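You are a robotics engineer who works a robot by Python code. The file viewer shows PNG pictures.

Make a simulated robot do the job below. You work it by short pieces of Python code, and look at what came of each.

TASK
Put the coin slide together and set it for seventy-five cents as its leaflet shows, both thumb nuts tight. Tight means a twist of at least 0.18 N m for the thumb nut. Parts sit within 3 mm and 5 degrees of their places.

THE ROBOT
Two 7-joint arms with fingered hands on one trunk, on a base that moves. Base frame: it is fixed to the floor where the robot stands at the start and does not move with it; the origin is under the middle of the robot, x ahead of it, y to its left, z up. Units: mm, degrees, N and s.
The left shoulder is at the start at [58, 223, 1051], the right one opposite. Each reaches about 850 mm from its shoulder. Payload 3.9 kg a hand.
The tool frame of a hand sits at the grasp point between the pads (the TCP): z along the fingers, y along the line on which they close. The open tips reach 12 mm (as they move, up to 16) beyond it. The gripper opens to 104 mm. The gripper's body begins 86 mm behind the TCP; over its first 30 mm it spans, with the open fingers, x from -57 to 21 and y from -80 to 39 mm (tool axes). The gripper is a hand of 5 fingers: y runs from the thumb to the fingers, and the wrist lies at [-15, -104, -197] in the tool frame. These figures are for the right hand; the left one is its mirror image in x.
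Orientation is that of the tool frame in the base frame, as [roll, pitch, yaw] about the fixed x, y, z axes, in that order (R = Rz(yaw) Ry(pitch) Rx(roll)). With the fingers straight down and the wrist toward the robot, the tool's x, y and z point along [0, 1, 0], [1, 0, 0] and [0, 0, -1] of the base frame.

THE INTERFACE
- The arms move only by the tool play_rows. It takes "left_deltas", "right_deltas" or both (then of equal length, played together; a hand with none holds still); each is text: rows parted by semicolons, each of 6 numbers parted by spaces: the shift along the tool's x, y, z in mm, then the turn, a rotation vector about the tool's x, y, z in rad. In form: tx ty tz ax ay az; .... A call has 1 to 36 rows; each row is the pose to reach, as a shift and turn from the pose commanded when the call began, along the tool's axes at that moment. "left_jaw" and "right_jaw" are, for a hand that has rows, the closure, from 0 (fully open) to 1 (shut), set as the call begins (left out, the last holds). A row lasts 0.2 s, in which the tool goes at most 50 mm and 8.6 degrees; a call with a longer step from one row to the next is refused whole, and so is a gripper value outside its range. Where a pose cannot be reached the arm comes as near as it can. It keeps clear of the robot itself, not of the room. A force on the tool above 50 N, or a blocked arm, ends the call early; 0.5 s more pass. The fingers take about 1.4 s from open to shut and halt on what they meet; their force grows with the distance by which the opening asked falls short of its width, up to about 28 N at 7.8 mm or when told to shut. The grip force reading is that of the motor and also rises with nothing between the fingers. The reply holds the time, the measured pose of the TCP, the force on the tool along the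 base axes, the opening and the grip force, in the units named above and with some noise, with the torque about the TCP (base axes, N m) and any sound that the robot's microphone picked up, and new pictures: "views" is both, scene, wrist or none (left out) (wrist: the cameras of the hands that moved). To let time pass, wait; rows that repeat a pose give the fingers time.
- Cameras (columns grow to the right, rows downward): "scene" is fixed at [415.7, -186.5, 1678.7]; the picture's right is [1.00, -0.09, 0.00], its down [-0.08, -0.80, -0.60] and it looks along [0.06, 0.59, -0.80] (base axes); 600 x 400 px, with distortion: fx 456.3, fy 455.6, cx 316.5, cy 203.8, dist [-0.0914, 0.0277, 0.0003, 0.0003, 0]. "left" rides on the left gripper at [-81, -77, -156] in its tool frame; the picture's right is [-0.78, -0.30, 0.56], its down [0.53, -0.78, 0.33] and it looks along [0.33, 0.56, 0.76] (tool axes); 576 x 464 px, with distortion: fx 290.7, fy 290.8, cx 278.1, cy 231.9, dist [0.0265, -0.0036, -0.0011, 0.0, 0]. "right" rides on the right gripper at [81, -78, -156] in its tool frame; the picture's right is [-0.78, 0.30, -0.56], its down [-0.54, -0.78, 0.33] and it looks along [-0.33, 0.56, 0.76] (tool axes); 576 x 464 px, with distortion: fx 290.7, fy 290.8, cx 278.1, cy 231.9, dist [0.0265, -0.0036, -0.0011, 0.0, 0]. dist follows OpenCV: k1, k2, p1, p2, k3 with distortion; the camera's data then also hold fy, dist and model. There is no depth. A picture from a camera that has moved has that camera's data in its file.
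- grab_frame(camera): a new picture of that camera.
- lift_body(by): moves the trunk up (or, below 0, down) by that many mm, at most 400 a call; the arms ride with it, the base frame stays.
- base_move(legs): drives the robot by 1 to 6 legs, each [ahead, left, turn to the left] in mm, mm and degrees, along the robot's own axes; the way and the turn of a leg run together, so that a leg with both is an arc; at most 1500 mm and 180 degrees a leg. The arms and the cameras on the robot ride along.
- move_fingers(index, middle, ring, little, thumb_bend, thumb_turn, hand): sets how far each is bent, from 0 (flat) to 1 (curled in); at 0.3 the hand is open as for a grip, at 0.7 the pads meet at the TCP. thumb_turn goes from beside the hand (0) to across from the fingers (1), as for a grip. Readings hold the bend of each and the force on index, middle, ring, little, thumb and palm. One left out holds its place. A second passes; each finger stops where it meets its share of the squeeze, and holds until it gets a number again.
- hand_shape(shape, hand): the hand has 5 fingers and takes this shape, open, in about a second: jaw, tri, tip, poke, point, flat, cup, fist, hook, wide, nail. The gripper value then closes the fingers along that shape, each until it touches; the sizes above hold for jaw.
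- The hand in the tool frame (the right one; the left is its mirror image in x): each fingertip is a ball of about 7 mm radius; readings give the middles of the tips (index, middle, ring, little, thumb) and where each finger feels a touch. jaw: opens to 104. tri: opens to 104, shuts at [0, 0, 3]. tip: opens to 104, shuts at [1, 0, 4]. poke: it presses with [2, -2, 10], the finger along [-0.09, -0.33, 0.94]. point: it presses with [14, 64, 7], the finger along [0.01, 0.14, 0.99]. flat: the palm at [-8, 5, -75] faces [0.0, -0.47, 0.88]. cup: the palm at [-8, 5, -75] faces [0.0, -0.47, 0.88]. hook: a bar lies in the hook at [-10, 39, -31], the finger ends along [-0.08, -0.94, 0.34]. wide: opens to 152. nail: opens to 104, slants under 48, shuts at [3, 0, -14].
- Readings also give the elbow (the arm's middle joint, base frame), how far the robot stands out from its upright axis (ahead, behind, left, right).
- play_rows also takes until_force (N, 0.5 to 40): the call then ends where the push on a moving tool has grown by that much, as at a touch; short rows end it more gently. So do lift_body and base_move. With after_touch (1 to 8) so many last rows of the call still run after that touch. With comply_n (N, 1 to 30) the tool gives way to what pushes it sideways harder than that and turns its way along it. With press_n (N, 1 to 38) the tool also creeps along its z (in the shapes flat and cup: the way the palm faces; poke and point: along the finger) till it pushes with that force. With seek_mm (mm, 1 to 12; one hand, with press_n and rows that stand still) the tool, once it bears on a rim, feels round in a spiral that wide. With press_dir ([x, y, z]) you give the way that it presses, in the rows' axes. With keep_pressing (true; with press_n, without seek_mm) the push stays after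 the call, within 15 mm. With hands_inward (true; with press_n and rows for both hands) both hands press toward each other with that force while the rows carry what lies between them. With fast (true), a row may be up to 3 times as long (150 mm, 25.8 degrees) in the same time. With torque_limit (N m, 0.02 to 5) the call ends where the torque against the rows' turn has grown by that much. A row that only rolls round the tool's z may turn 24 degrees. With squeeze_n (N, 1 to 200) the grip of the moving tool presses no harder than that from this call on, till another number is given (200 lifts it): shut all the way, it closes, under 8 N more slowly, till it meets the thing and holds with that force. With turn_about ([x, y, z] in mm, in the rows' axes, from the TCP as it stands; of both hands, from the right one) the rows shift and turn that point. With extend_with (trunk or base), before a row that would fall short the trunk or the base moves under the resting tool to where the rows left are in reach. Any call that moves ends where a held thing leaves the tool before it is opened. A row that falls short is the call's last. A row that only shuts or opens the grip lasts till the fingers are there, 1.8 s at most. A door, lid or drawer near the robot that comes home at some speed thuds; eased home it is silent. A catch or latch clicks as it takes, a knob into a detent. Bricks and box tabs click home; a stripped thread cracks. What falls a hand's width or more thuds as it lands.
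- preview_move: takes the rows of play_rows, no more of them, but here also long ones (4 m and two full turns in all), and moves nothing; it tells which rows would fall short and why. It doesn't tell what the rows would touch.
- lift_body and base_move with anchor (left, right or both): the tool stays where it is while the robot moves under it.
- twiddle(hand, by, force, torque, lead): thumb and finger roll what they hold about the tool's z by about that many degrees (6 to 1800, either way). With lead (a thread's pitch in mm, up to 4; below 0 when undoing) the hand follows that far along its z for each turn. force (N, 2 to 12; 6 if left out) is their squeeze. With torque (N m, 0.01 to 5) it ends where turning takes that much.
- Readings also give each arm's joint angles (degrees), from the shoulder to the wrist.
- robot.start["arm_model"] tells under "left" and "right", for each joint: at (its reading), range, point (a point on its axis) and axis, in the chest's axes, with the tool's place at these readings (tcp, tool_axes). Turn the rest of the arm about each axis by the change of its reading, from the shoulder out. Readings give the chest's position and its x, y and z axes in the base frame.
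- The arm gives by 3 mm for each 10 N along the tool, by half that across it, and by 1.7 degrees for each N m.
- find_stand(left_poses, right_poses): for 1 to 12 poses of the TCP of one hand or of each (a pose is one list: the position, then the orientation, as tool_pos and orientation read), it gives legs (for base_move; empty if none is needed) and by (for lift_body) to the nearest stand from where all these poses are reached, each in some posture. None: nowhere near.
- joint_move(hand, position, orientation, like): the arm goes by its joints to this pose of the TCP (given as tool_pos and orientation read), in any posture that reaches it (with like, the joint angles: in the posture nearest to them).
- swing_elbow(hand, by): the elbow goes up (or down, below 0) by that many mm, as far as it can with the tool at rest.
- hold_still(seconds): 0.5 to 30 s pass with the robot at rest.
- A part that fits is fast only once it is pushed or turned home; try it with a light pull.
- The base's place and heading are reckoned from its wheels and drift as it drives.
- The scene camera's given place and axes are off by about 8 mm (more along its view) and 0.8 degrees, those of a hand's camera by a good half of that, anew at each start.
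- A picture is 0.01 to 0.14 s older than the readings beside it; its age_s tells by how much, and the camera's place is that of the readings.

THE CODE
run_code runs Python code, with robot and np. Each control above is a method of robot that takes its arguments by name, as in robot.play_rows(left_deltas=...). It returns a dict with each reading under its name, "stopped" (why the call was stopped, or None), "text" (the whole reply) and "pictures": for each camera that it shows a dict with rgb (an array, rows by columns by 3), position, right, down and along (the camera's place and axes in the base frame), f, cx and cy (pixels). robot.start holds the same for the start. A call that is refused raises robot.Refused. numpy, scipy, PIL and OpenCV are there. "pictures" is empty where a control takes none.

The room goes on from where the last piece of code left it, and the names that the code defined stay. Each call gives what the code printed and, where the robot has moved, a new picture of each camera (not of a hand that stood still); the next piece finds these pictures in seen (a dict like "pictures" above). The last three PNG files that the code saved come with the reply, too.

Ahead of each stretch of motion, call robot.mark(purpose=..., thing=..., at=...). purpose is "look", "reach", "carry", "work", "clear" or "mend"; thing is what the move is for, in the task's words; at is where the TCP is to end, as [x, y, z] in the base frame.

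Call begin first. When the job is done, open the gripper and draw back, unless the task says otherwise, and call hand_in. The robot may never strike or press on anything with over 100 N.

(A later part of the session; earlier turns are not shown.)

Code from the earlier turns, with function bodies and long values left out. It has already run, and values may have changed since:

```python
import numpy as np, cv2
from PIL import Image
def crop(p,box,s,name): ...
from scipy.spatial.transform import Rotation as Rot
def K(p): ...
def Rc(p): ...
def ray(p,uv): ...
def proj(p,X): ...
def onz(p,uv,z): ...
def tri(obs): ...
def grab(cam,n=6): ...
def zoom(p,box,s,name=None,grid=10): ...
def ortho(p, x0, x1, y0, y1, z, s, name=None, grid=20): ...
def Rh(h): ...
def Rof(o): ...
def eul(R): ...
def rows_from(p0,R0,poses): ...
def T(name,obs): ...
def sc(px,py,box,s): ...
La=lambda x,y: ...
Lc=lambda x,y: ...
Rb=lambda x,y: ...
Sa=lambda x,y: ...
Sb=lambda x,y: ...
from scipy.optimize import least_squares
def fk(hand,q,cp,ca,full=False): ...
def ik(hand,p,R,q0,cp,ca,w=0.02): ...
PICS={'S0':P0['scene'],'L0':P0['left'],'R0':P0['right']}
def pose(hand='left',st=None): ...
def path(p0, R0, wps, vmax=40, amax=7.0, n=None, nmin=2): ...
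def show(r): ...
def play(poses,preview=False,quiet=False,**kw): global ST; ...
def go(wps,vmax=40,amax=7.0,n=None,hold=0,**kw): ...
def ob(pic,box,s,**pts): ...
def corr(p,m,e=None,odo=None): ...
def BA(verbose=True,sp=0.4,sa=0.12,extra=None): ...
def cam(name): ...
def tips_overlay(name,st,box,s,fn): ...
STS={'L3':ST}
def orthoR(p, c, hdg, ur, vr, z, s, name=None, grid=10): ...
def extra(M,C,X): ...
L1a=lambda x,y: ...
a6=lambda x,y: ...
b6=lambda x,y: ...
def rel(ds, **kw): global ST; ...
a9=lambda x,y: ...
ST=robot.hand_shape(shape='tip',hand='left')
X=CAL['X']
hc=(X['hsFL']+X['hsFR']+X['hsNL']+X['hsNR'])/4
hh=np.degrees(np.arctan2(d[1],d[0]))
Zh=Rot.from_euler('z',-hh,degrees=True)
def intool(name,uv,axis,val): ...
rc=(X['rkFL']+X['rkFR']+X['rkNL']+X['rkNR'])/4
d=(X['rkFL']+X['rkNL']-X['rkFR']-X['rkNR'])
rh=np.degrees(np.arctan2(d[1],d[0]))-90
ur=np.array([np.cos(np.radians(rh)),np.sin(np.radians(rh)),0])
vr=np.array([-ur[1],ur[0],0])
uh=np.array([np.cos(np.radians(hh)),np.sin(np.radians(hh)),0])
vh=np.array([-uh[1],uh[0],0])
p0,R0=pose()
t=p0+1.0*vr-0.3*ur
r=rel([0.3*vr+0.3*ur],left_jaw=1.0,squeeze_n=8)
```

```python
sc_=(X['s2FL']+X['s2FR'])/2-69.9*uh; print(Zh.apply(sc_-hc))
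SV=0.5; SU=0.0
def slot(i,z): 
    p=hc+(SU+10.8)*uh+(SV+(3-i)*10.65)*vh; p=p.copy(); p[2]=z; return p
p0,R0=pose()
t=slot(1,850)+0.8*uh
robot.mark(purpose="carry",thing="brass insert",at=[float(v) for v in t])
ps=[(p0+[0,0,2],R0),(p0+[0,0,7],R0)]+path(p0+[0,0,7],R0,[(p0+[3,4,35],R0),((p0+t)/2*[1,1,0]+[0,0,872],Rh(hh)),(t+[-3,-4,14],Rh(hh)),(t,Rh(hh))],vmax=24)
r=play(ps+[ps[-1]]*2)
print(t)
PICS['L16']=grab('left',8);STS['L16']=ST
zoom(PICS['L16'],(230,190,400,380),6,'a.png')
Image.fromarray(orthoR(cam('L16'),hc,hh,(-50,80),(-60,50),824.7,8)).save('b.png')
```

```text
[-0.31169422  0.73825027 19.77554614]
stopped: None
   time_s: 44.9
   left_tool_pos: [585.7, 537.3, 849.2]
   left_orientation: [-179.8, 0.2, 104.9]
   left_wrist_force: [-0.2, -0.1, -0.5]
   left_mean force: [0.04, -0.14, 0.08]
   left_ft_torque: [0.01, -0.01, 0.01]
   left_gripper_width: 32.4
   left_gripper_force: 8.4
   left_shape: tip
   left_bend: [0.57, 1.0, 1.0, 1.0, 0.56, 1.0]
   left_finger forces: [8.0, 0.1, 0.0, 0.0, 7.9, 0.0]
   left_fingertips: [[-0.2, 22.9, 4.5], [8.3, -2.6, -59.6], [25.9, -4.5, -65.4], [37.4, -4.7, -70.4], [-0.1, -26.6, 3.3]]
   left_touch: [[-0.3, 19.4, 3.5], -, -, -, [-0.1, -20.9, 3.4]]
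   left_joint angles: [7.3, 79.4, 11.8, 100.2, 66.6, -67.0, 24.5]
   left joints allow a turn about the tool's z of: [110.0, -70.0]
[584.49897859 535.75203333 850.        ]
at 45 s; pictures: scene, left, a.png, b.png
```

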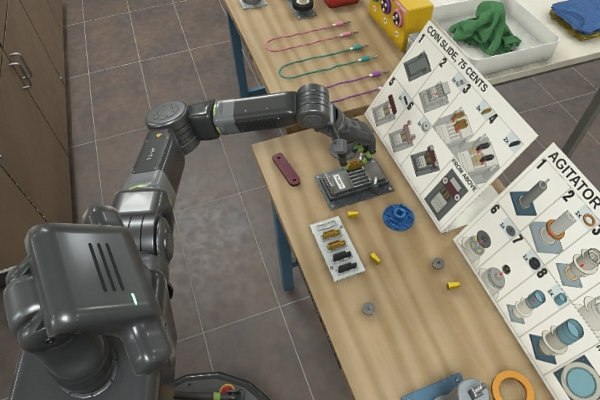

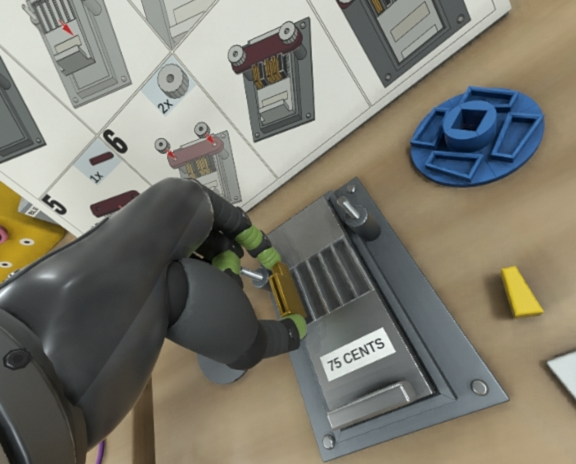

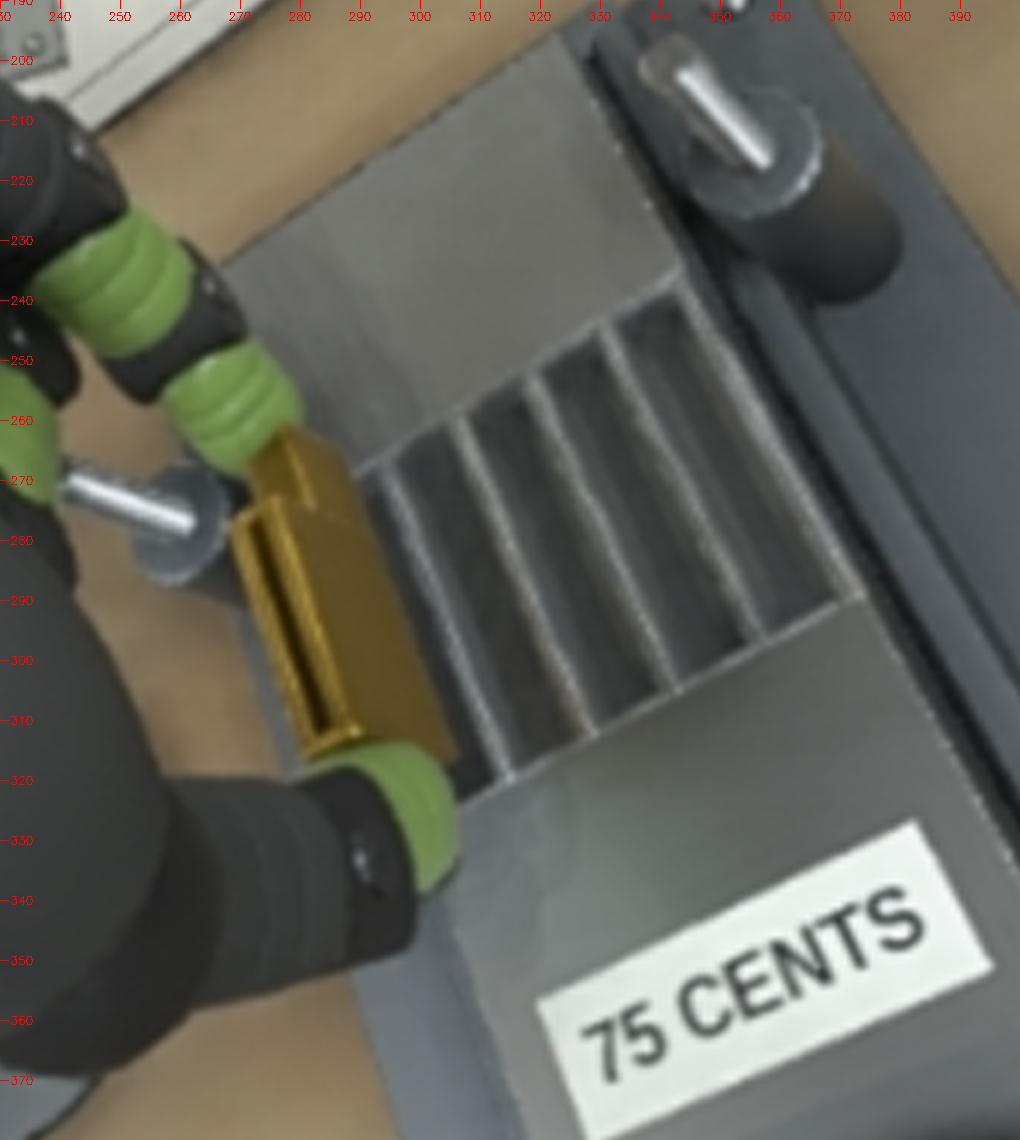

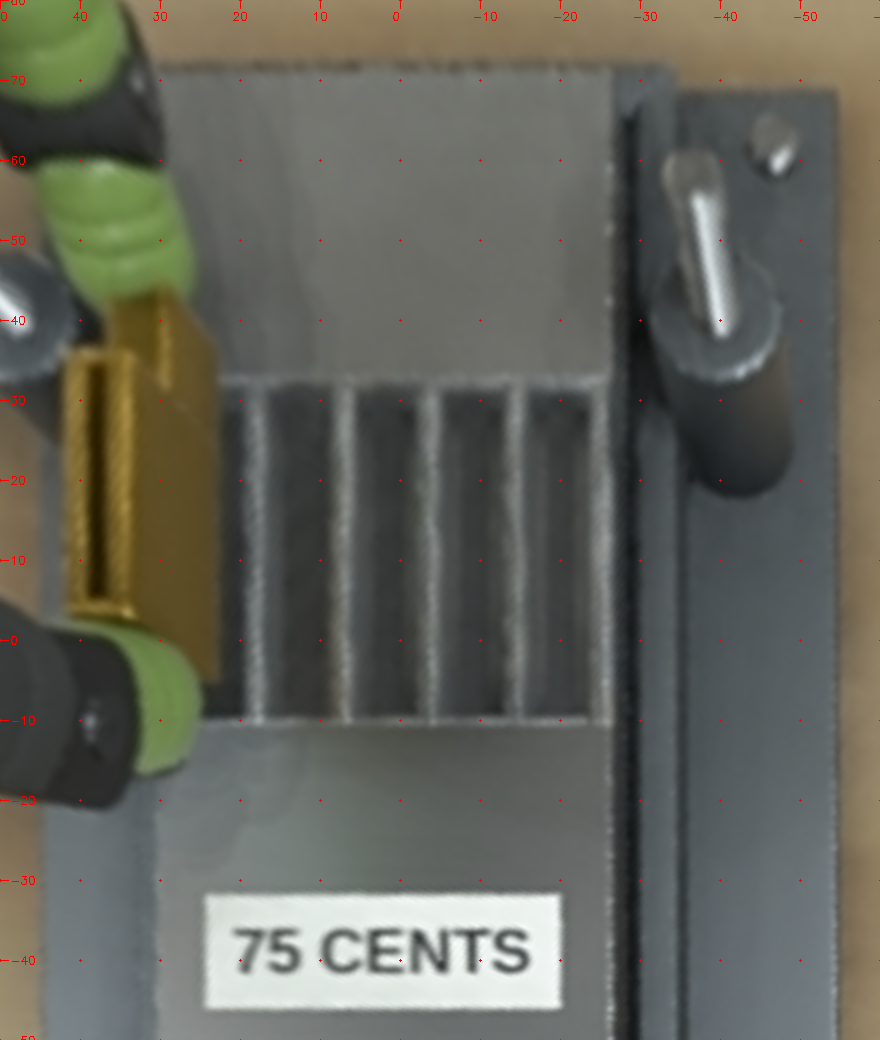

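```python
a16=lambda x,y:sc(x,y,(230,190),6)
for nm,uv,xv in (('top NR',a16(362,733),-3.6),('top FR',a16(280,494),-3.6),('top NL',a16(308,762),3.6),('top FL',a16(232,516),3.6),('tail FR',a16(290,425),-3.6),('bot NR',a16(458,757),-3.6),('bot FR',a16(335,443),-3.6)):
    print(nm,np.round(intool('L16',uv,0,xv),1))
from scipy.ndimage import map_coordinates, gaussian_filter
def samp(img,uv):
    return np.stack([map_coordinates(img[...,c],[uv[...,1],uv[...,0]],order=3,mode='nearest',prefilter=True) for c in range(img.shape[2])],-1)
def measure(p,A,B,n=8,search=3.0,kind='edge',feat=None,sign=0):
    # returns list of (t, pixel, normal, strength) along the 3D segment A-B
    img=p['rgb'].astype(float)
    img=(img@np.array(feat))[...,None] if feat is not None else img
    ts=(np.arange(n)+.5)/n; P=np.array(A)+np.outer(ts,np.array(B)-A); uv=proj(p,P)
    e=proj(p,[A,B]); tg=(e[1]-e[0]);Lp=np.linalg.norm(tg);tg/=Lp; nr=np.array([-tg[1],tg[0]])
    ds=np.arange(-search-1.5,search+1.51,0.1); al=np.linspace(-.5,.5,5)*Lp/n
    G=uv[:,None,None,:]+ds[None,:,None,None]*nr+al[None,None,:,None]*tg
    x0,y0=np.maximum(np.floor(G.reshape(-1,2).min(0))-6,0).astype(int);x1,y1=(np.ceil(G.reshape(-1,2).max(0))+7).astype(int)
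    V=samp(img[y0:y1,x0:x1],G-[x0,y0]).mean(2)
    out=[]
    for i in range(n):
        v=V[i]
        if kind=='edge':
            g=(v[14:]-v[:-14]); dd=ds[7:-7]
            g=np.linalg.norm(g,axis=1) if sign==0 else sign*g.mean(1)
        else:
            v=v.mean(1); g=v[15:-15]-(v[:-30]+v[30:])/2; dd=ds[15:-15]
            if kind=='dark': g=-g
        g=np.where(np.abs(dd)<=search,g,-1e9); k=g.argmax()
        if abs(dd[k])>search-0.15 or g[k]<2: continue
        out.append((ts[i],uv[i]+dd[k]*nr,nr,g[k]))
    return out
def edgefit(p,segs_fn,x0,prior,searches=(4,2.5,1.5),sig=0.35,ret=False):
    x=np.array(x0,float);x0=x.copy()
    for s in searches:
        segs=segs_fn(x); Ms=[measure(p,sg[0],sg[1],search=s,**sg[2]) for sg in segs]
        def f(x):
            r=[]
            for sg,M in zip(segs_fn(x),Ms):
                if not M: continue
                t=np.array([m[0] for m in M]);uv=proj(p,sg[0]+np.outer(t,sg[1]-sg[0]))
                r.append(((uv-[m[1] for m in M])*[m[2] for m in M]).sum(1)/sig)
            r.append((x-x0)/prior); return np.concatenate(r)
        so=least_squares(f,x,loss='soft_l1',f_scale=1.5);x=so.x
    res=[]
    for sg,M in zip(segs_fn(x),Ms):
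        if not M: res.append(None);continue
        t=np.array([m[0] for m in M]);uv=proj(p,sg[0]+np.outer(t,sg[1]-sg[0]))
        res.append(round(float(np.median(((uv-[m[1] for m in M])*[m[2] for m in M]).sum(1))),2))
    return x,res
def draw(p,segs,box,s,fn=None,im=None,col=(255,0,255)):
    if im is None: im=zoom(p,box,s)
    for sg in segs:
        uv=(proj(p,[sg[0],sg[1]])-box[:2])*s
        cv2.line(im,tuple(np.int32(uv[0]*16).tolist()),tuple(np.int32(uv[1]*16).tolist()),col,1,cv2.LINE_AA,4)
    if fn: Image.fromarray(im).save(fn)
    return im
# slide profile in this picture
im=orthoR(cam('L16'),hc,hh,(-50,40),(-35,35),824.7,10,grid=0).astype(float).mean(2)
from scipy.signal import find_peaks
for ua,ub in ((-7,3),(18,28)):
    pr=im[int((40-ub)*10):int((40-ua)*10)].mean(0); pk,_=find_peaks(pr,prominence=12); print(ua,ub,np.round(35-pk/10,2))
pr=im[:,230:560].mean(1);g=np.abs(np.gradient(pr));pk,_=find_peaks(g,height=0.8,distance=8);print(np.round(40-pk/10,1))
pr=im[735:750].mean(0);g=np.abs(np.gradient(pr));pk,_=find_peaks(g,height=1.5,distance=8);print(np.round(35-pk/10,1))
print(Zh.apply(pose()[0]-hc))
```

```text
top NR [ -3.6 -20.8  -3. ]
top FR [-3.6  7.2 -3. ]
top NL [  3.6 -20.5  -2.3]
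top FL [ 3.6  8.8 -1.7]
tail FR [-3.6 18.9  5.3]
bot NR [ -3.6 -20.8  17. ]
bot FR [-3.6 19.5 15.4]
-7 3 [ 31.8  17.8   6.9  -4.  -14.8 -25.7 -33.7]
18 28 [ 17.7   6.7  -4.  -14.5 -25.4 -33.5]
[ 31.7  -9.6 -10.7 -31.8 -36.1 -37.1 -38.4 -39.3 -40.5 -41.5 -45.  -46.
 -47.1]
[ 30.4  24.3 -20.  -25.6 -26.6 -28.4 -30.  -34.5]
[13.16179722 22.98298042 44.29743249]
at 45 s; pictures: none, as the robot has not moved
```

```python
d=-1.6*uh+1.2*vh
robot.mark(purpose="carry",thing="brass insert",at=[float(v) for v in slot(1,841)])
r=rel([d*0.4+[0,0,-2],d+[0,0,-5],d+[0,0,-7.3],d+[0,0,-8.2],d+[0,0,-8.2],d+[0,0,-8.2]],quiet=True)
print(r['left_tool_pos'],r['left_orientation'],r['left_mean force'],r['left_touch'],Zh.apply(pose()[0]-hc))
def slideprof(name,z=824.7):
    im=orthoR(cam(name),hc,hh,(-50,40),(-35,35),z,10,grid=0).astype(float).mean(2)
    for ua,ub in ((-7,3),(18,28)):
        pr=im[int((40-ub)*10):int((40-ua)*10)].mean(0); pk,_=find_peaks(pr,prominence=12); print('ribs',ua,ub,np.round(35-pk/10,2))
    pr=im[:,230:560].mean(1);g=np.abs(np.gradient(pr));pk,_=find_peaks(g,height=0.8,distance=8);print('u edges',np.round(40-pk/10,1))
    pr=im[735:750].mean(0);g=np.abs(np.gradient(pr));pk,_=find_peaks(g,height=1.5,distance=8);print('v edges',np.round(35-pk/10,1))
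PICS['L17']=grab('left',8);STS['L17']=ST
slideprof('L17')
zoom(PICS['L17'],(250,235,350,345),10,'a.png')
Image.fromarray(orthoR(cam('L17'),hc,hh,(-20,50),(-30,45),824.7,14,grid=5)).save('b.png')
```

```text
[583.2, 536.5, 841.5] [-179.8, 0.2, 104.9] [-0.01, -0.34, -0.6] [[0.2, 18.9, 3.7], None, None, None, [0.5, -21.0, 2.7]] [10.53981629 22.85962731 36.59743249]
ribs -7 3 [ 31.   17.2   6.5  -4.4 -15.1 -25.9 -34.1]
ribs 18 28 [ 31.   26.4  17.2   6.5  -4.2 -14.9 -25.7 -33.9]
u edges [ 30.8 -10.7 -11.8 -32.9 -37.3 -38.2 -39.5 -40.4 -41.7 -42.7 -46.1 -47.2
 -48.2]
v edges [ 30.5  24.1 -20.5 -26.1 -27.  -28.7 -30.4]
at 46 s; pictures: scene, left, a.png, b.png
```

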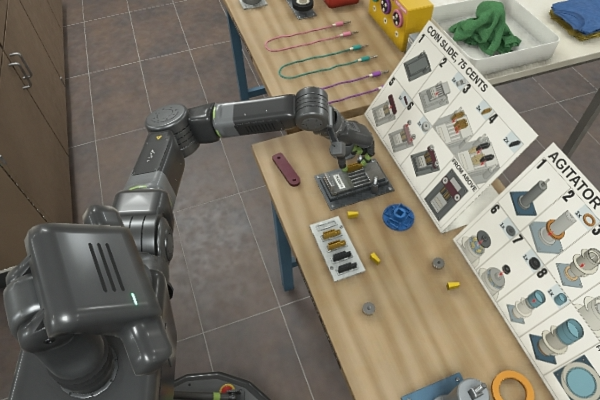

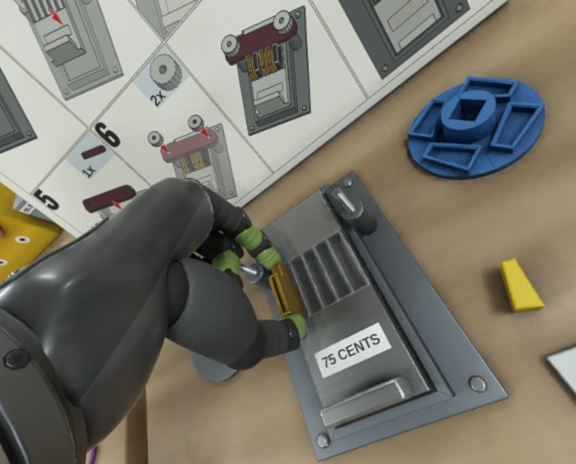

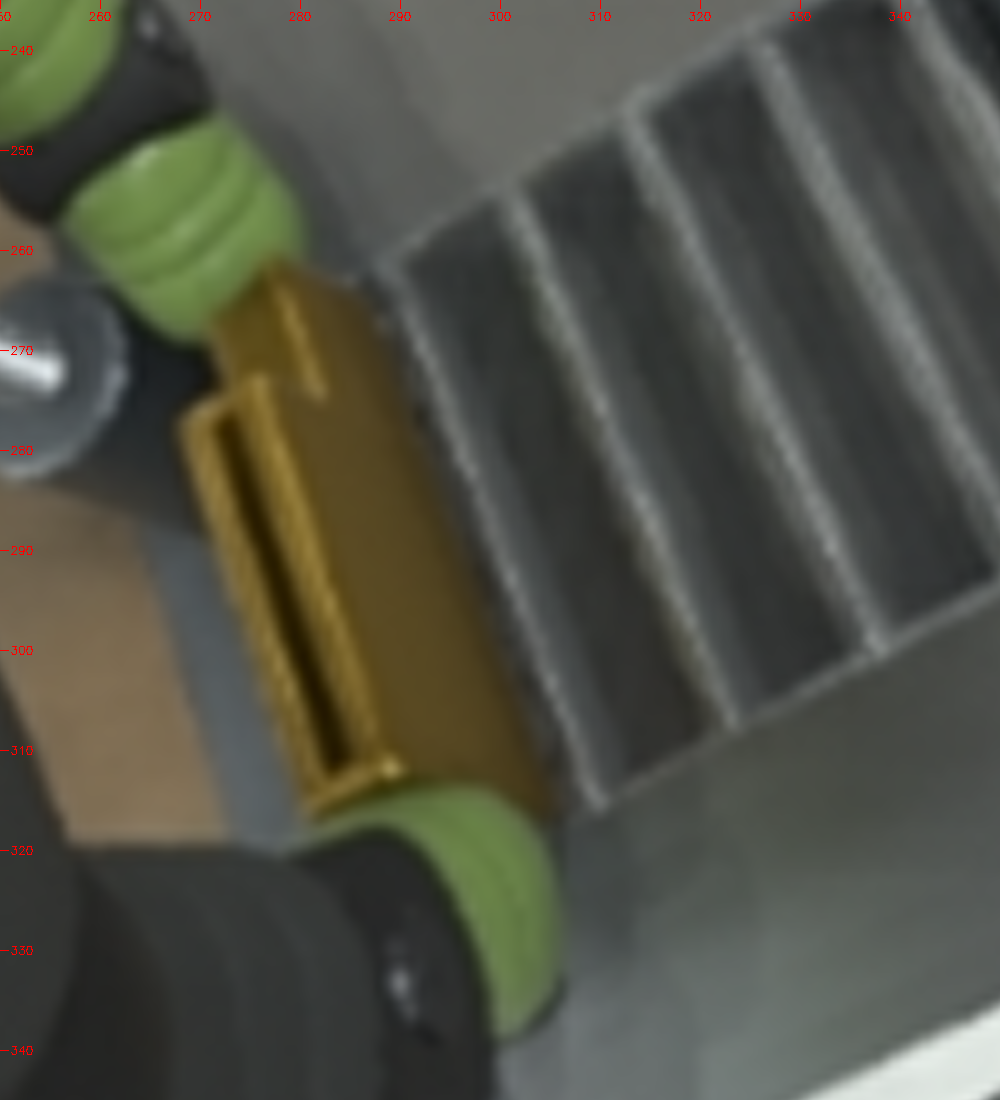

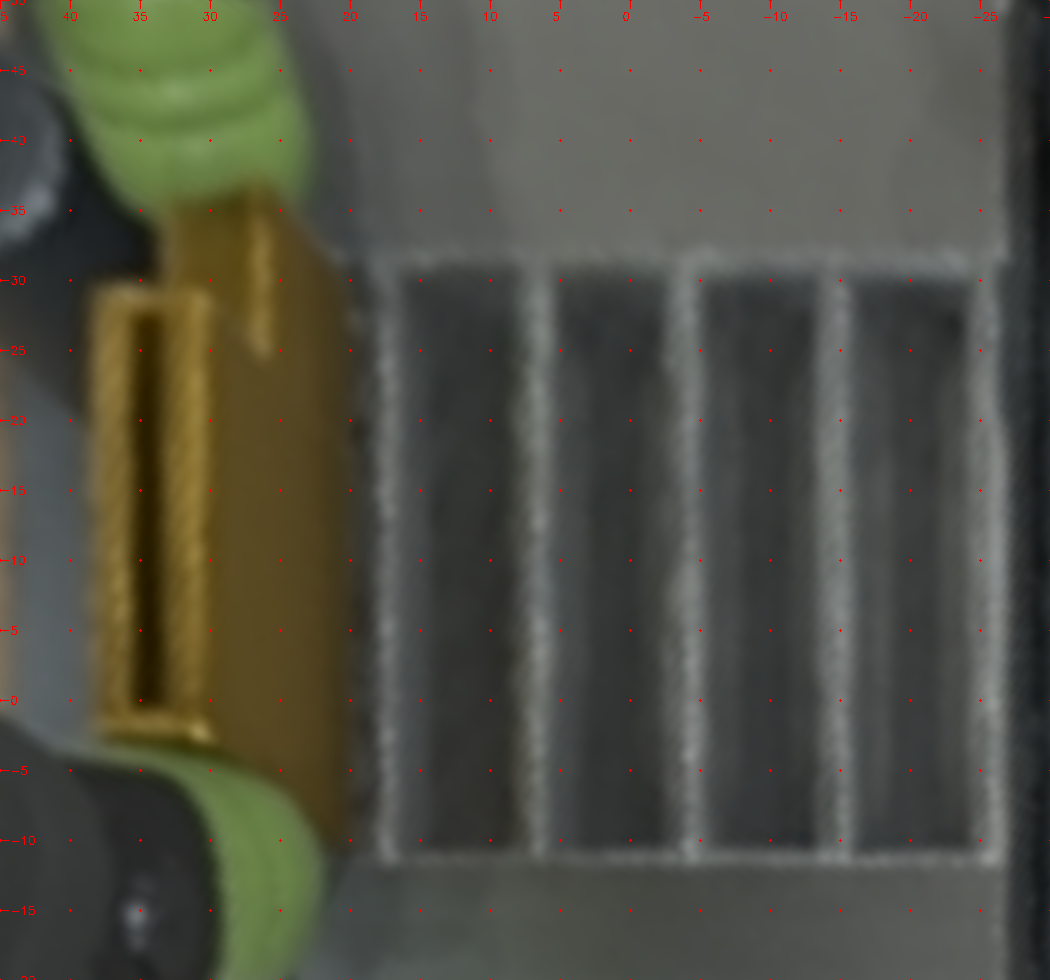

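```python
d=0.6*uh+0.2*vh
robot.mark(purpose="carry",thing="brass insert",at=[float(v) for v in slot(1,835)])
r=rel([d+[0,0,-z] for z in np.arange(0.4,11,0.7)],until_force=3)
print(Zh.apply(pose()[0]-hc))
PICS['L18']=grab('left',8);STS['L18']=ST
slideprof('L18')
zoom(PICS['L18'],(250,235,350,345),10,'a.png')
Image.fromarray(orthoR(cam('L18'),hc,hh,(-20,50),(-30,45),824.7,14,grid=5)).save('b.png')
```

```text
stopped: stopped in row 9 (left hand): the force on the tool changed by as much as was asked; the commanded pose now lies on the row's line, as far along as the tool got
   time_s: 48.5
   left_tool_pos: [582.1, 536.3, 837.8]
   left_orientation: [-179.9, 0.2, 104.9]
   left_wrist_force: [1.4, 0.8, 0.9]
   left_ft_torque: [0.01, -0.08, -0.03]
   left_gripper_width: 32.4
   left_gripper_force: 7.6
   left_shape: tip
   left_bend: [0.57, 1.0, 1.0, 1.0, 0.56, 1.0]
   left_finger forces: [9.6, 0.1, 0.1, 0.0, 6.9, 0.1]
   left_fingertips: [[-0.2, 22.9, 4.5], [8.3, -2.6, -59.6], [25.9, -4.5, -65.4], [37.4, -4.7, -70.4], [-0.1, -26.6, 3.3]]
   left_touch: [[0.0, 20.6, 4.7], -, -, -, [0.4, -20.7, 2.9]]
   left_joint angles: [5.4, 77.7, 13.4, 100.5, 65.1, -66.8, 24.1]
   left joints allow a turn about the tool's z of: [110.0, -170.0]
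   stopped in row 9 (left hand): the force on the tool changed by as much as was asked; the commanded pose now lies on the row's line, as far along as the tool got
[ 9.42561619 22.95213749 32.89743249]
ribs -7 3 [ 28.6  16.4   5.6  -5.2 -16.  -26.8]
ribs 18 28 [ 28.6  24.2  16.4   5.7  -5.  -15.7 -26.3]
u edges [ 30.7 -10.7 -11.8 -31.7 -32.8 -37.2 -38.1 -39.4 -40.3 -41.6 -42.6 -46.1
 -47.1 -48.1]
v edges [ 29.6  23.2 -21.1 -27.7 -29.6 -31.2]
at 49 s; pictures: scene, a.png, b.png
```

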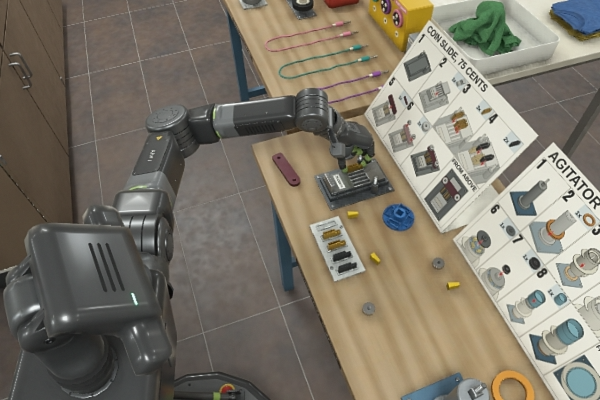

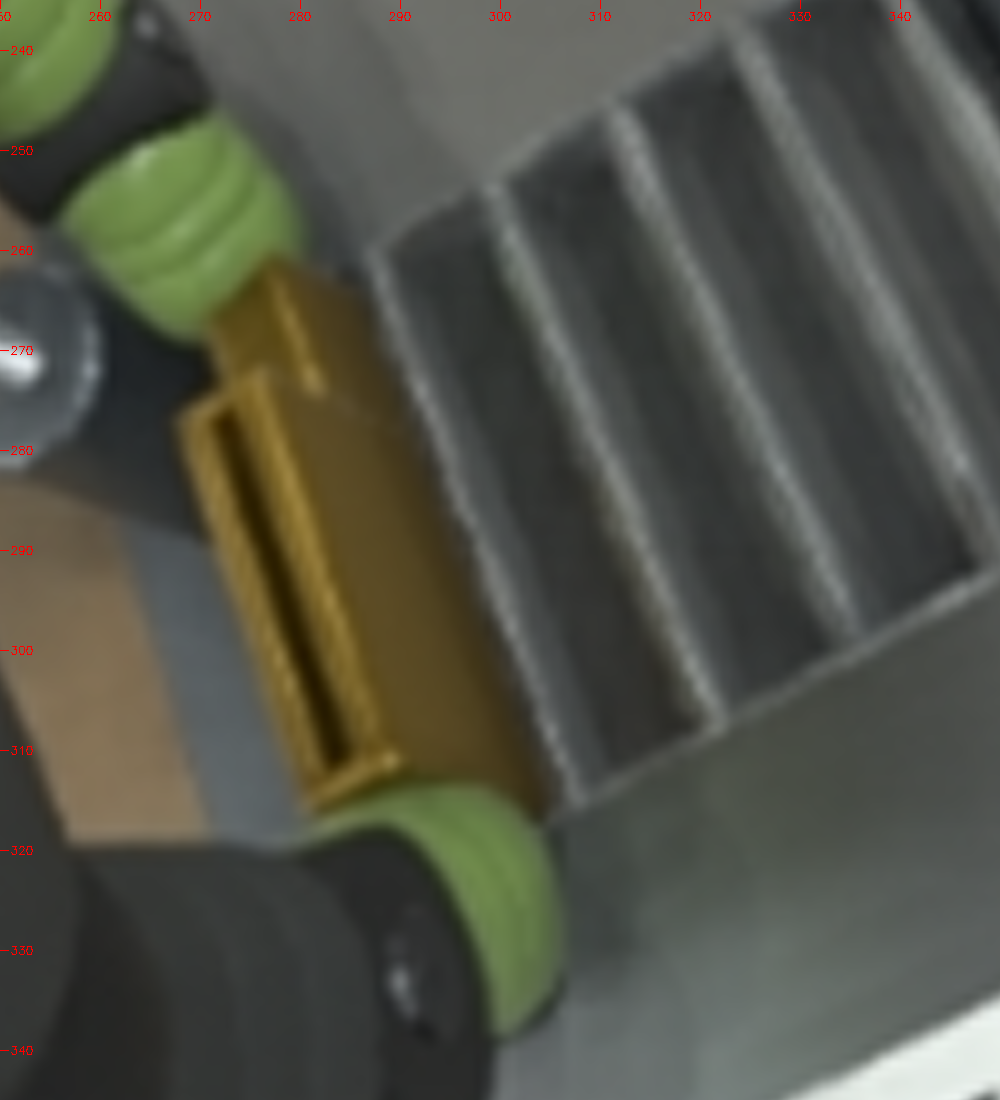

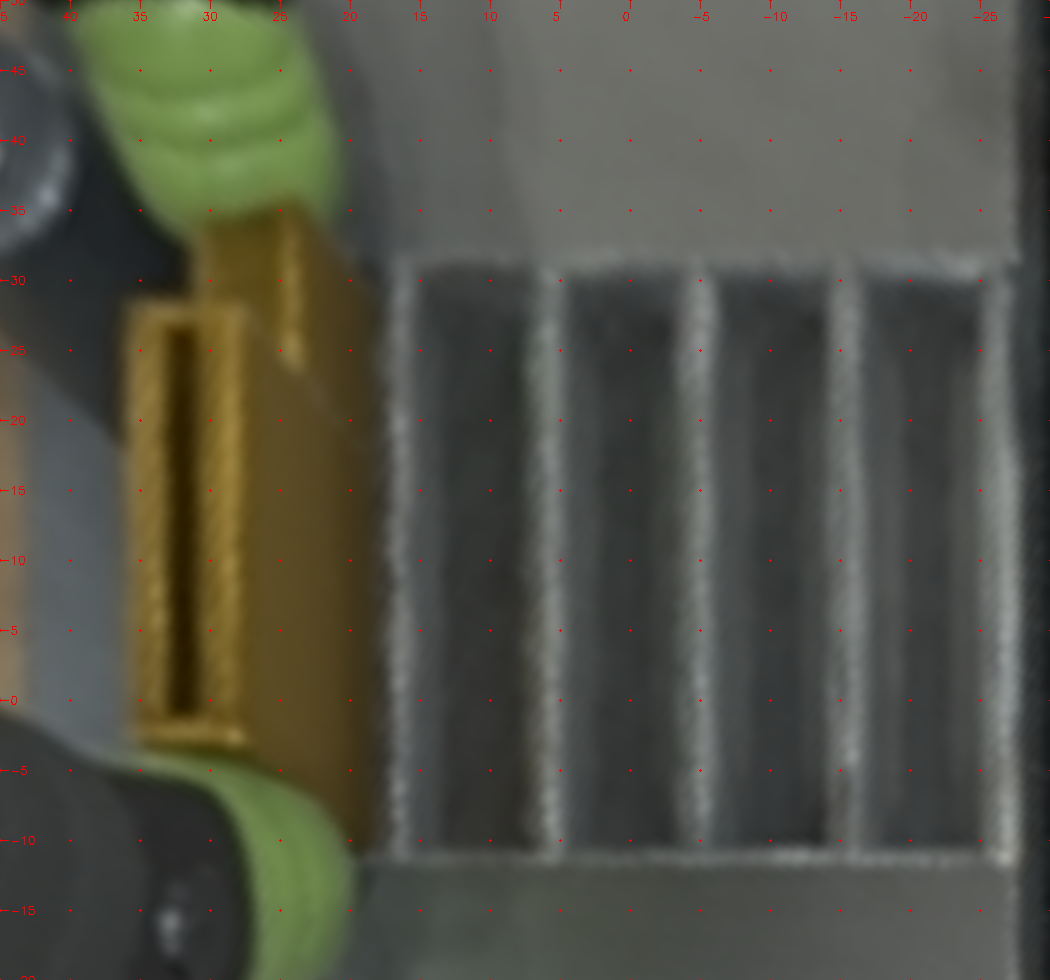

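```python
d=1.2*uh+0.1*vh
r=rel([d*0.6+[0,0,0.2],d+[0,0,0.2],d]+[d+[0,0,-z] for z in np.arange(0.5,6,0.5)],until_force=3.5)
print(Zh.apply(pose()[0]-hc))
PICS['L19']=grab('left',8);STS['L19']=ST
slideprof('L19')
zoom(PICS['L19'],(250,235,350,345),10,'a.png')
Image.fromarray(orthoR(cam('L19'),hc,hh,(-20,50),(-30,45),824.7,14,grid=5)).save('b.png')
```

```text
stopped: stopped in row 9 (left hand): the force on the tool changed by as much as was asked; the commanded pose now lies on the row's line, as far along as the tool got
   time_s: 50.8
   left_tool_pos: [582.8, 537.3, 838.7]
   left_orientation: [-179.9, 0.2, 104.9]
   left_wrist_force: [-0.8, -0.7, 0.8]
   left_ft_torque: [0.0, -0.03, -0.02]
   left_gripper_width: 34.1
   left_gripper_force: 7.8
   left_shape: tip
   left_bend: [0.57, 1.0, 1.0, 1.0, 0.55, 1.0]
   left_finger forces: [9.5, 0.1, 0.0, 0.0, 8.2, 0.0]
   left_fingertips: [[-0.2, 22.9, 4.5], [8.3, -2.6, -59.6], [24.6, -4.1, -65.7], [37.4, -4.7, -70.4], [-0.1, -26.6, 3.3]]
   left_touch: [[-0.4, 19.3, 5.2], -, -, -, [0.0, -21.8, 2.2]]
   left_joint angles: [6.4, 78.2, 12.0, 100.1, 65.4, -66.3, 24.2]
   left joints allow a turn about the tool's z of: [110.0, -170.0]
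   stopped in row 9 (left hand): the force on the tool changed by as much as was asked; the commanded pose now lies on the row's line, as far along as the tool got
[10.36128329 23.73605527 33.79743249]
ribs -7 3 [ 29.8  16.9   6.1  -4.6 -15.4 -26.3]
ribs 18 28 [ 29.3  17.    6.2  -4.4 -15.1 -25.8 -34.1]
u edges [ 30.4 -10.6 -11.7 -32.8 -37.1 -38.  -39.4 -40.2 -41.5 -42.5 -46.  -47.
 -48. ]
v edges [ 29.9  23.7 -20.7 -26.4 -27.3 -29.1 -30.6]
at 51 s; pictures: scene, a.png, b.png
```

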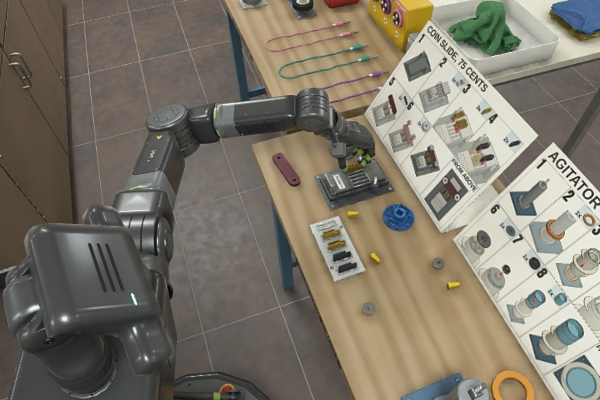

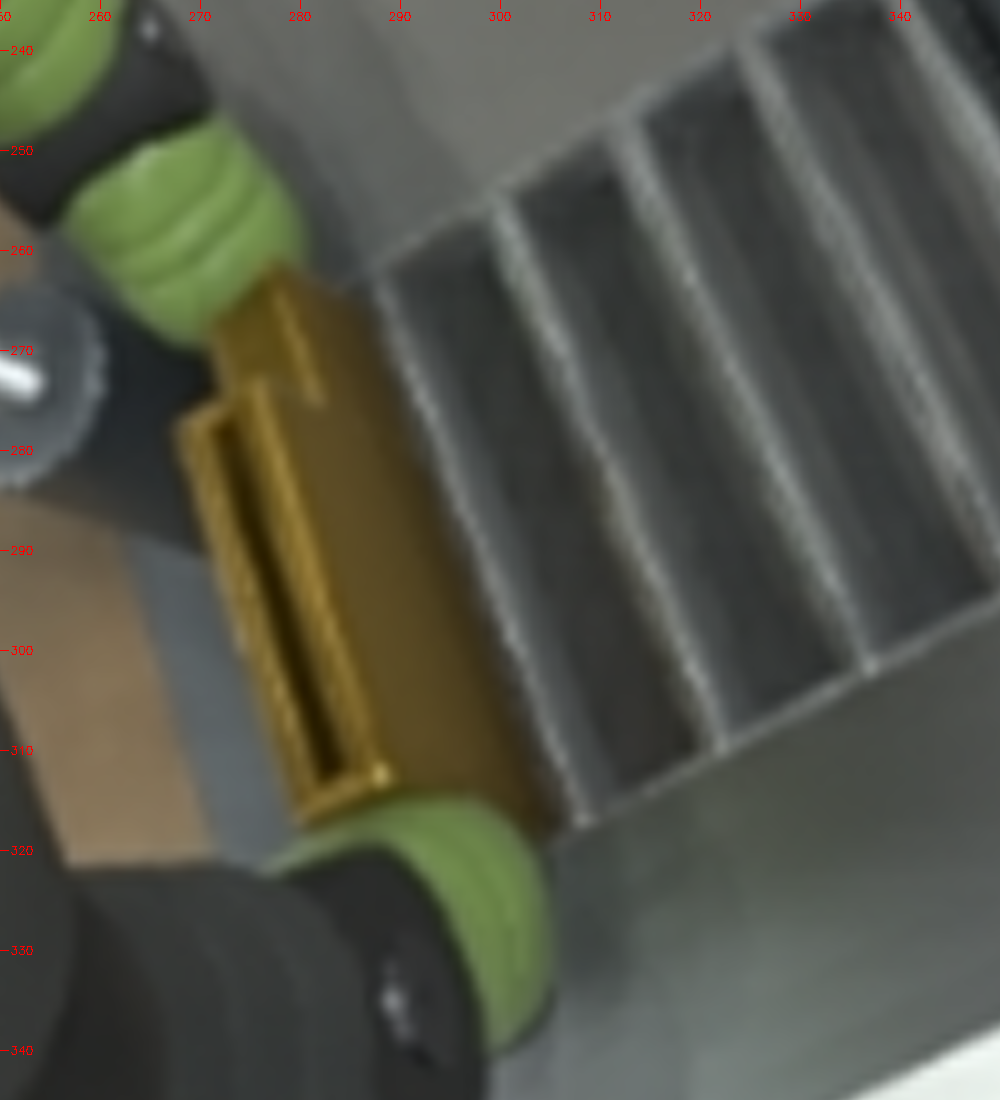

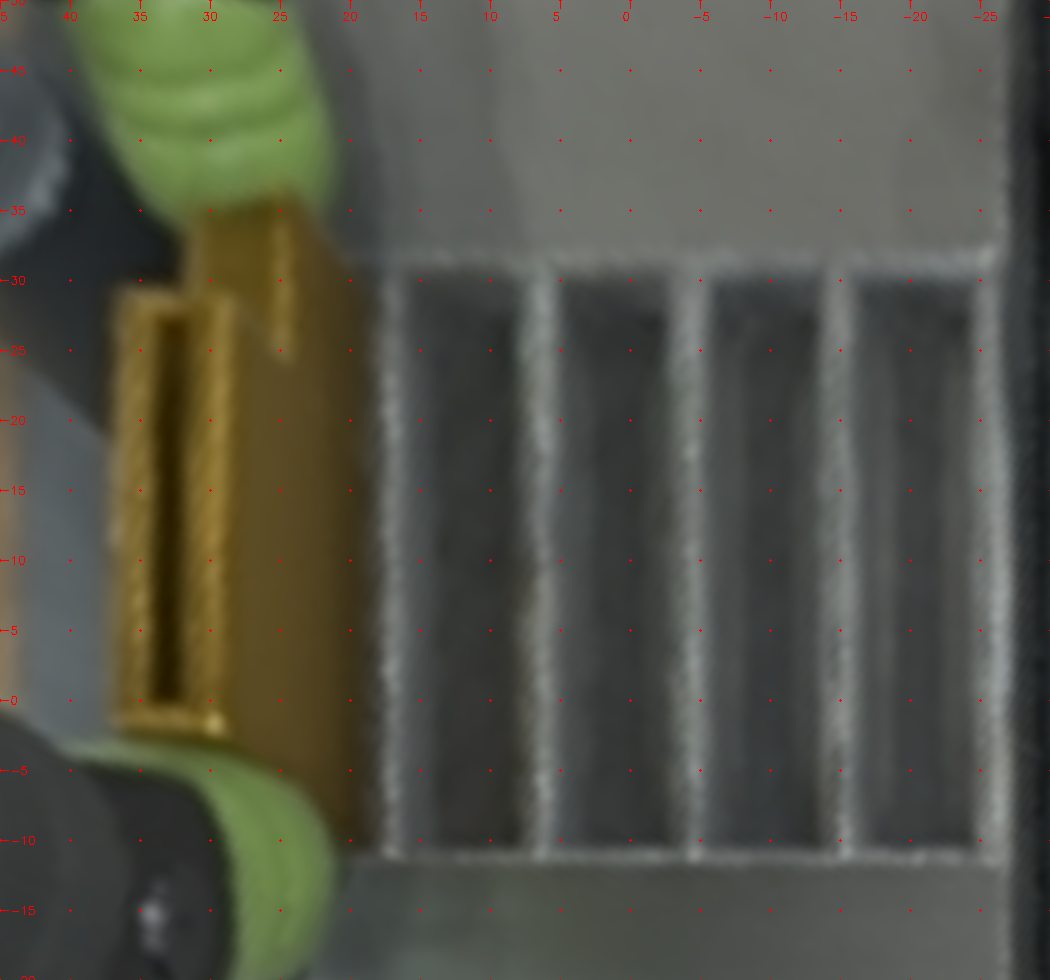

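```python
r=rel([[0,0,1.3],[0,0,1.3],[0,0,0.6],[0,0,0],[0,0,-0.2],[0,0,-0.2],[0,0,-0.2]])
print(Zh.apply(pose()[0]-hc))
PICS['L20']=grab('left',8);STS['L20']=ST
slideprof('L20')
Image.fromarray(orthoR(cam('L20'),hc,hh,(-20,50),(-30,45),824.7,14,grid=5)).save('b.png')
```

```text
stopped: None
   time_s: 52.3
   left_tool_pos: [582.5, 537.4, 838.7]
   left_orientation: [-179.9, 0.2, 104.9]
   left_wrist_force: [-0.3, 0.1, 0.2]
   left_mean force: [-0.56, -0.07, 0.84]
   left_ft_torque: [-0.03, 0.01, 0.02]
   left_gripper_width: 34.5
   left_gripper_force: 7.9
   left_shape: tip
   left_bend: [0.57, 1.0, 1.0, 1.0, 0.55, 1.0]
   left_finger forces: [9.1, 0.0, 0.1, 0.0, 8.0, 0.0]
   left_fingertips: [[-0.2, 22.9, 4.5], [8.3, -2.6, -59.6], [24.6, -4.1, -65.7], [37.4, -4.7, -70.4], [-0.1, -26.6, 3.3]]
   left_touch: [[0.2, 19.0, 4.7], -, -, -, [0.5, -22.7, 2.5]]
   left_joint angles: [6.2, 78.0, 12.3, 100.2, 65.2, -66.4, 24.2]
   left joints allow a turn about the tool's z of: [110.0, -170.0]
[10.09754305 23.91052901 33.79743249]
ribs -7 3 [ 30.   16.9   6.1  -4.6 -15.4 -26.2]
ribs 18 28 [ 29.7  17.    6.2  -4.4 -15.1 -25.8 -34.1]
u edges [ 30.6 -10.6 -11.6 -32.7 -37.  -38.  -39.3 -40.2 -41.5 -42.4 -45.9 -46.9
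 -47.9]
v edges [ 29.8  23.8 -20.6 -27.3 -29.1 -30.6]
at 52 s; pictures: scene, b.png
```

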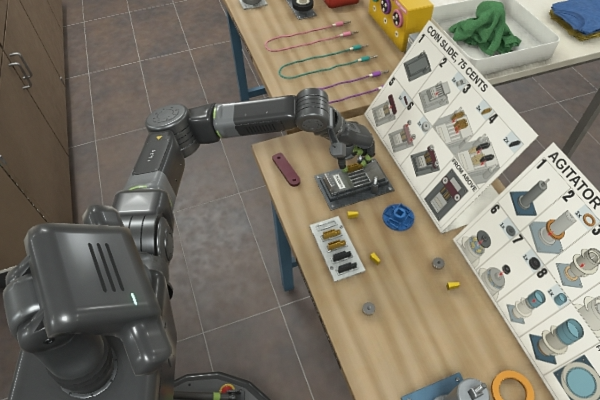

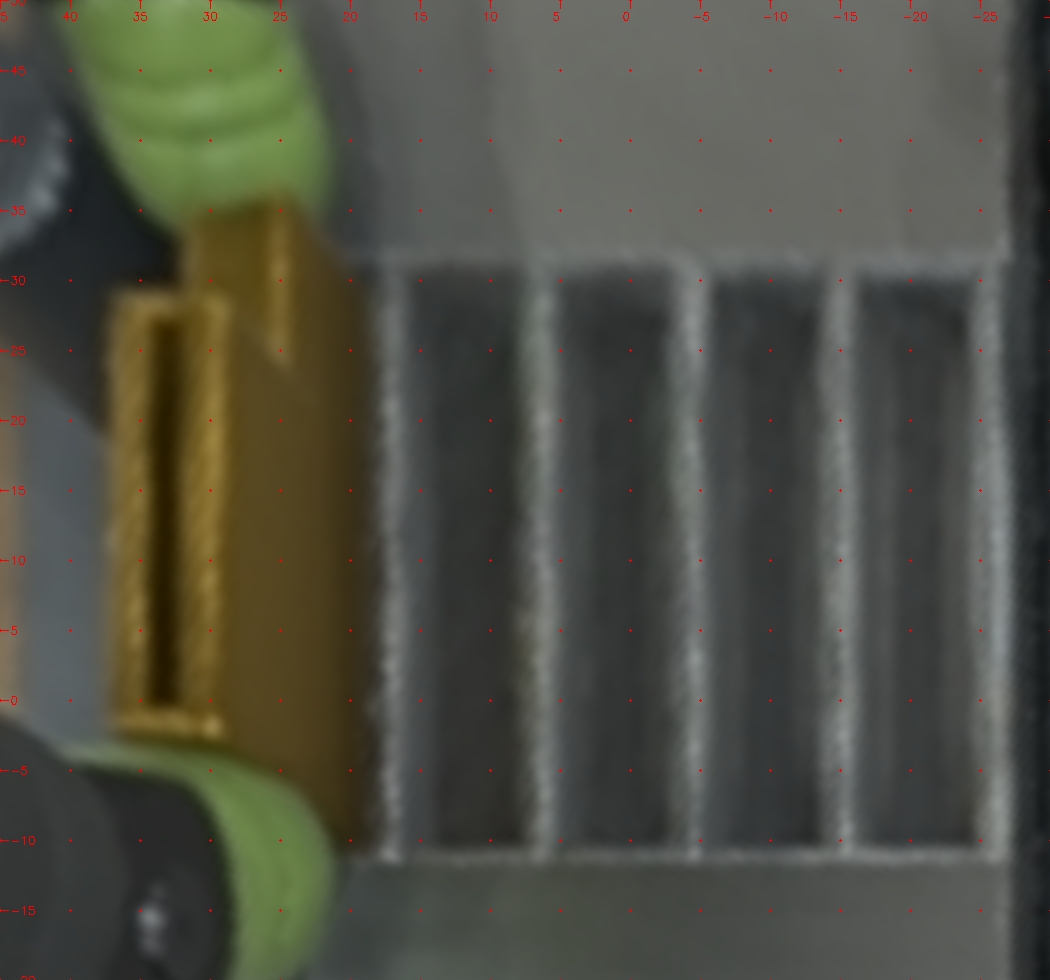

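```python
robot.mark(purpose="clear",thing="brass insert",at=[582.5,537.4,839.])
r=rel([0.3*uh+[0,0,0.2]]*3,left_jaw=0.49)
PICS['L21']=grab('left',8);STS['L21']=ST
slideprof('L21')
zoom(PICS['L21'],(250,235,350,345),10,'a.png')
Image.fromarray(orthoR(cam('L21'),hc,hh,(-20,50),(-30,45),824.7,14,grid=5)).save('b.png')
```

```text
stopped: None
   time_s: 54.3
   left_tool_pos: [582.6, 537.3, 838.3]
   left_orientation: [-179.9, 0.2, 104.9]
   left_wrist_force: [0.5, -0.4, 0.3]
   left_mean force: [-0.14, -0.3, 0.55]
   left_ft_torque: [-0.03, 0.01, 0.0]
   left_gripper_width: 54.3
   left_gripper_force: 0.1
   left_shape: tip
   left_bend: [0.49, 0.93, 0.95, 0.97, 0.49, 1.0]
   left_finger forces: [0.3, 0.1, 0.0, 0.1, 0.1, 0.0]
   left_fingertips: [[-0.8, 34.3, 4.0], [9.3, -4.0, -48.3], [25.2, -6.9, -55.3], [37.7, -6.8, -62.6], [0.6, -35.4, 3.3]]
   left_touch: [[-2.5, 37.0, 12.1], -, -, -, -]
   left_joint angles: [6.2, 78.0, 12.2, 100.2, 65.2, -66.4, 24.2]
   left joints allow a turn about the tool's z of: [110.0, -170.0]
ribs -7 3 [ 29.2  17.    6.2  -4.5 -15.3 -26.2]
ribs 18 28 [ 29.   24.5  17.    6.3  -4.4 -15.  -25.7 -34. ]
u edges [ 30.6 -10.6 -11.7 -32.7 -37.1 -38.  -39.3 -40.2 -41.5 -42.5 -45.9 -47.
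 -48. ]
v edges [ 30.   23.5 -20.5 -26.2 -27.2 -29.  -30.6]
at 54 s; pictures: scene, left, a.png, b.png
```

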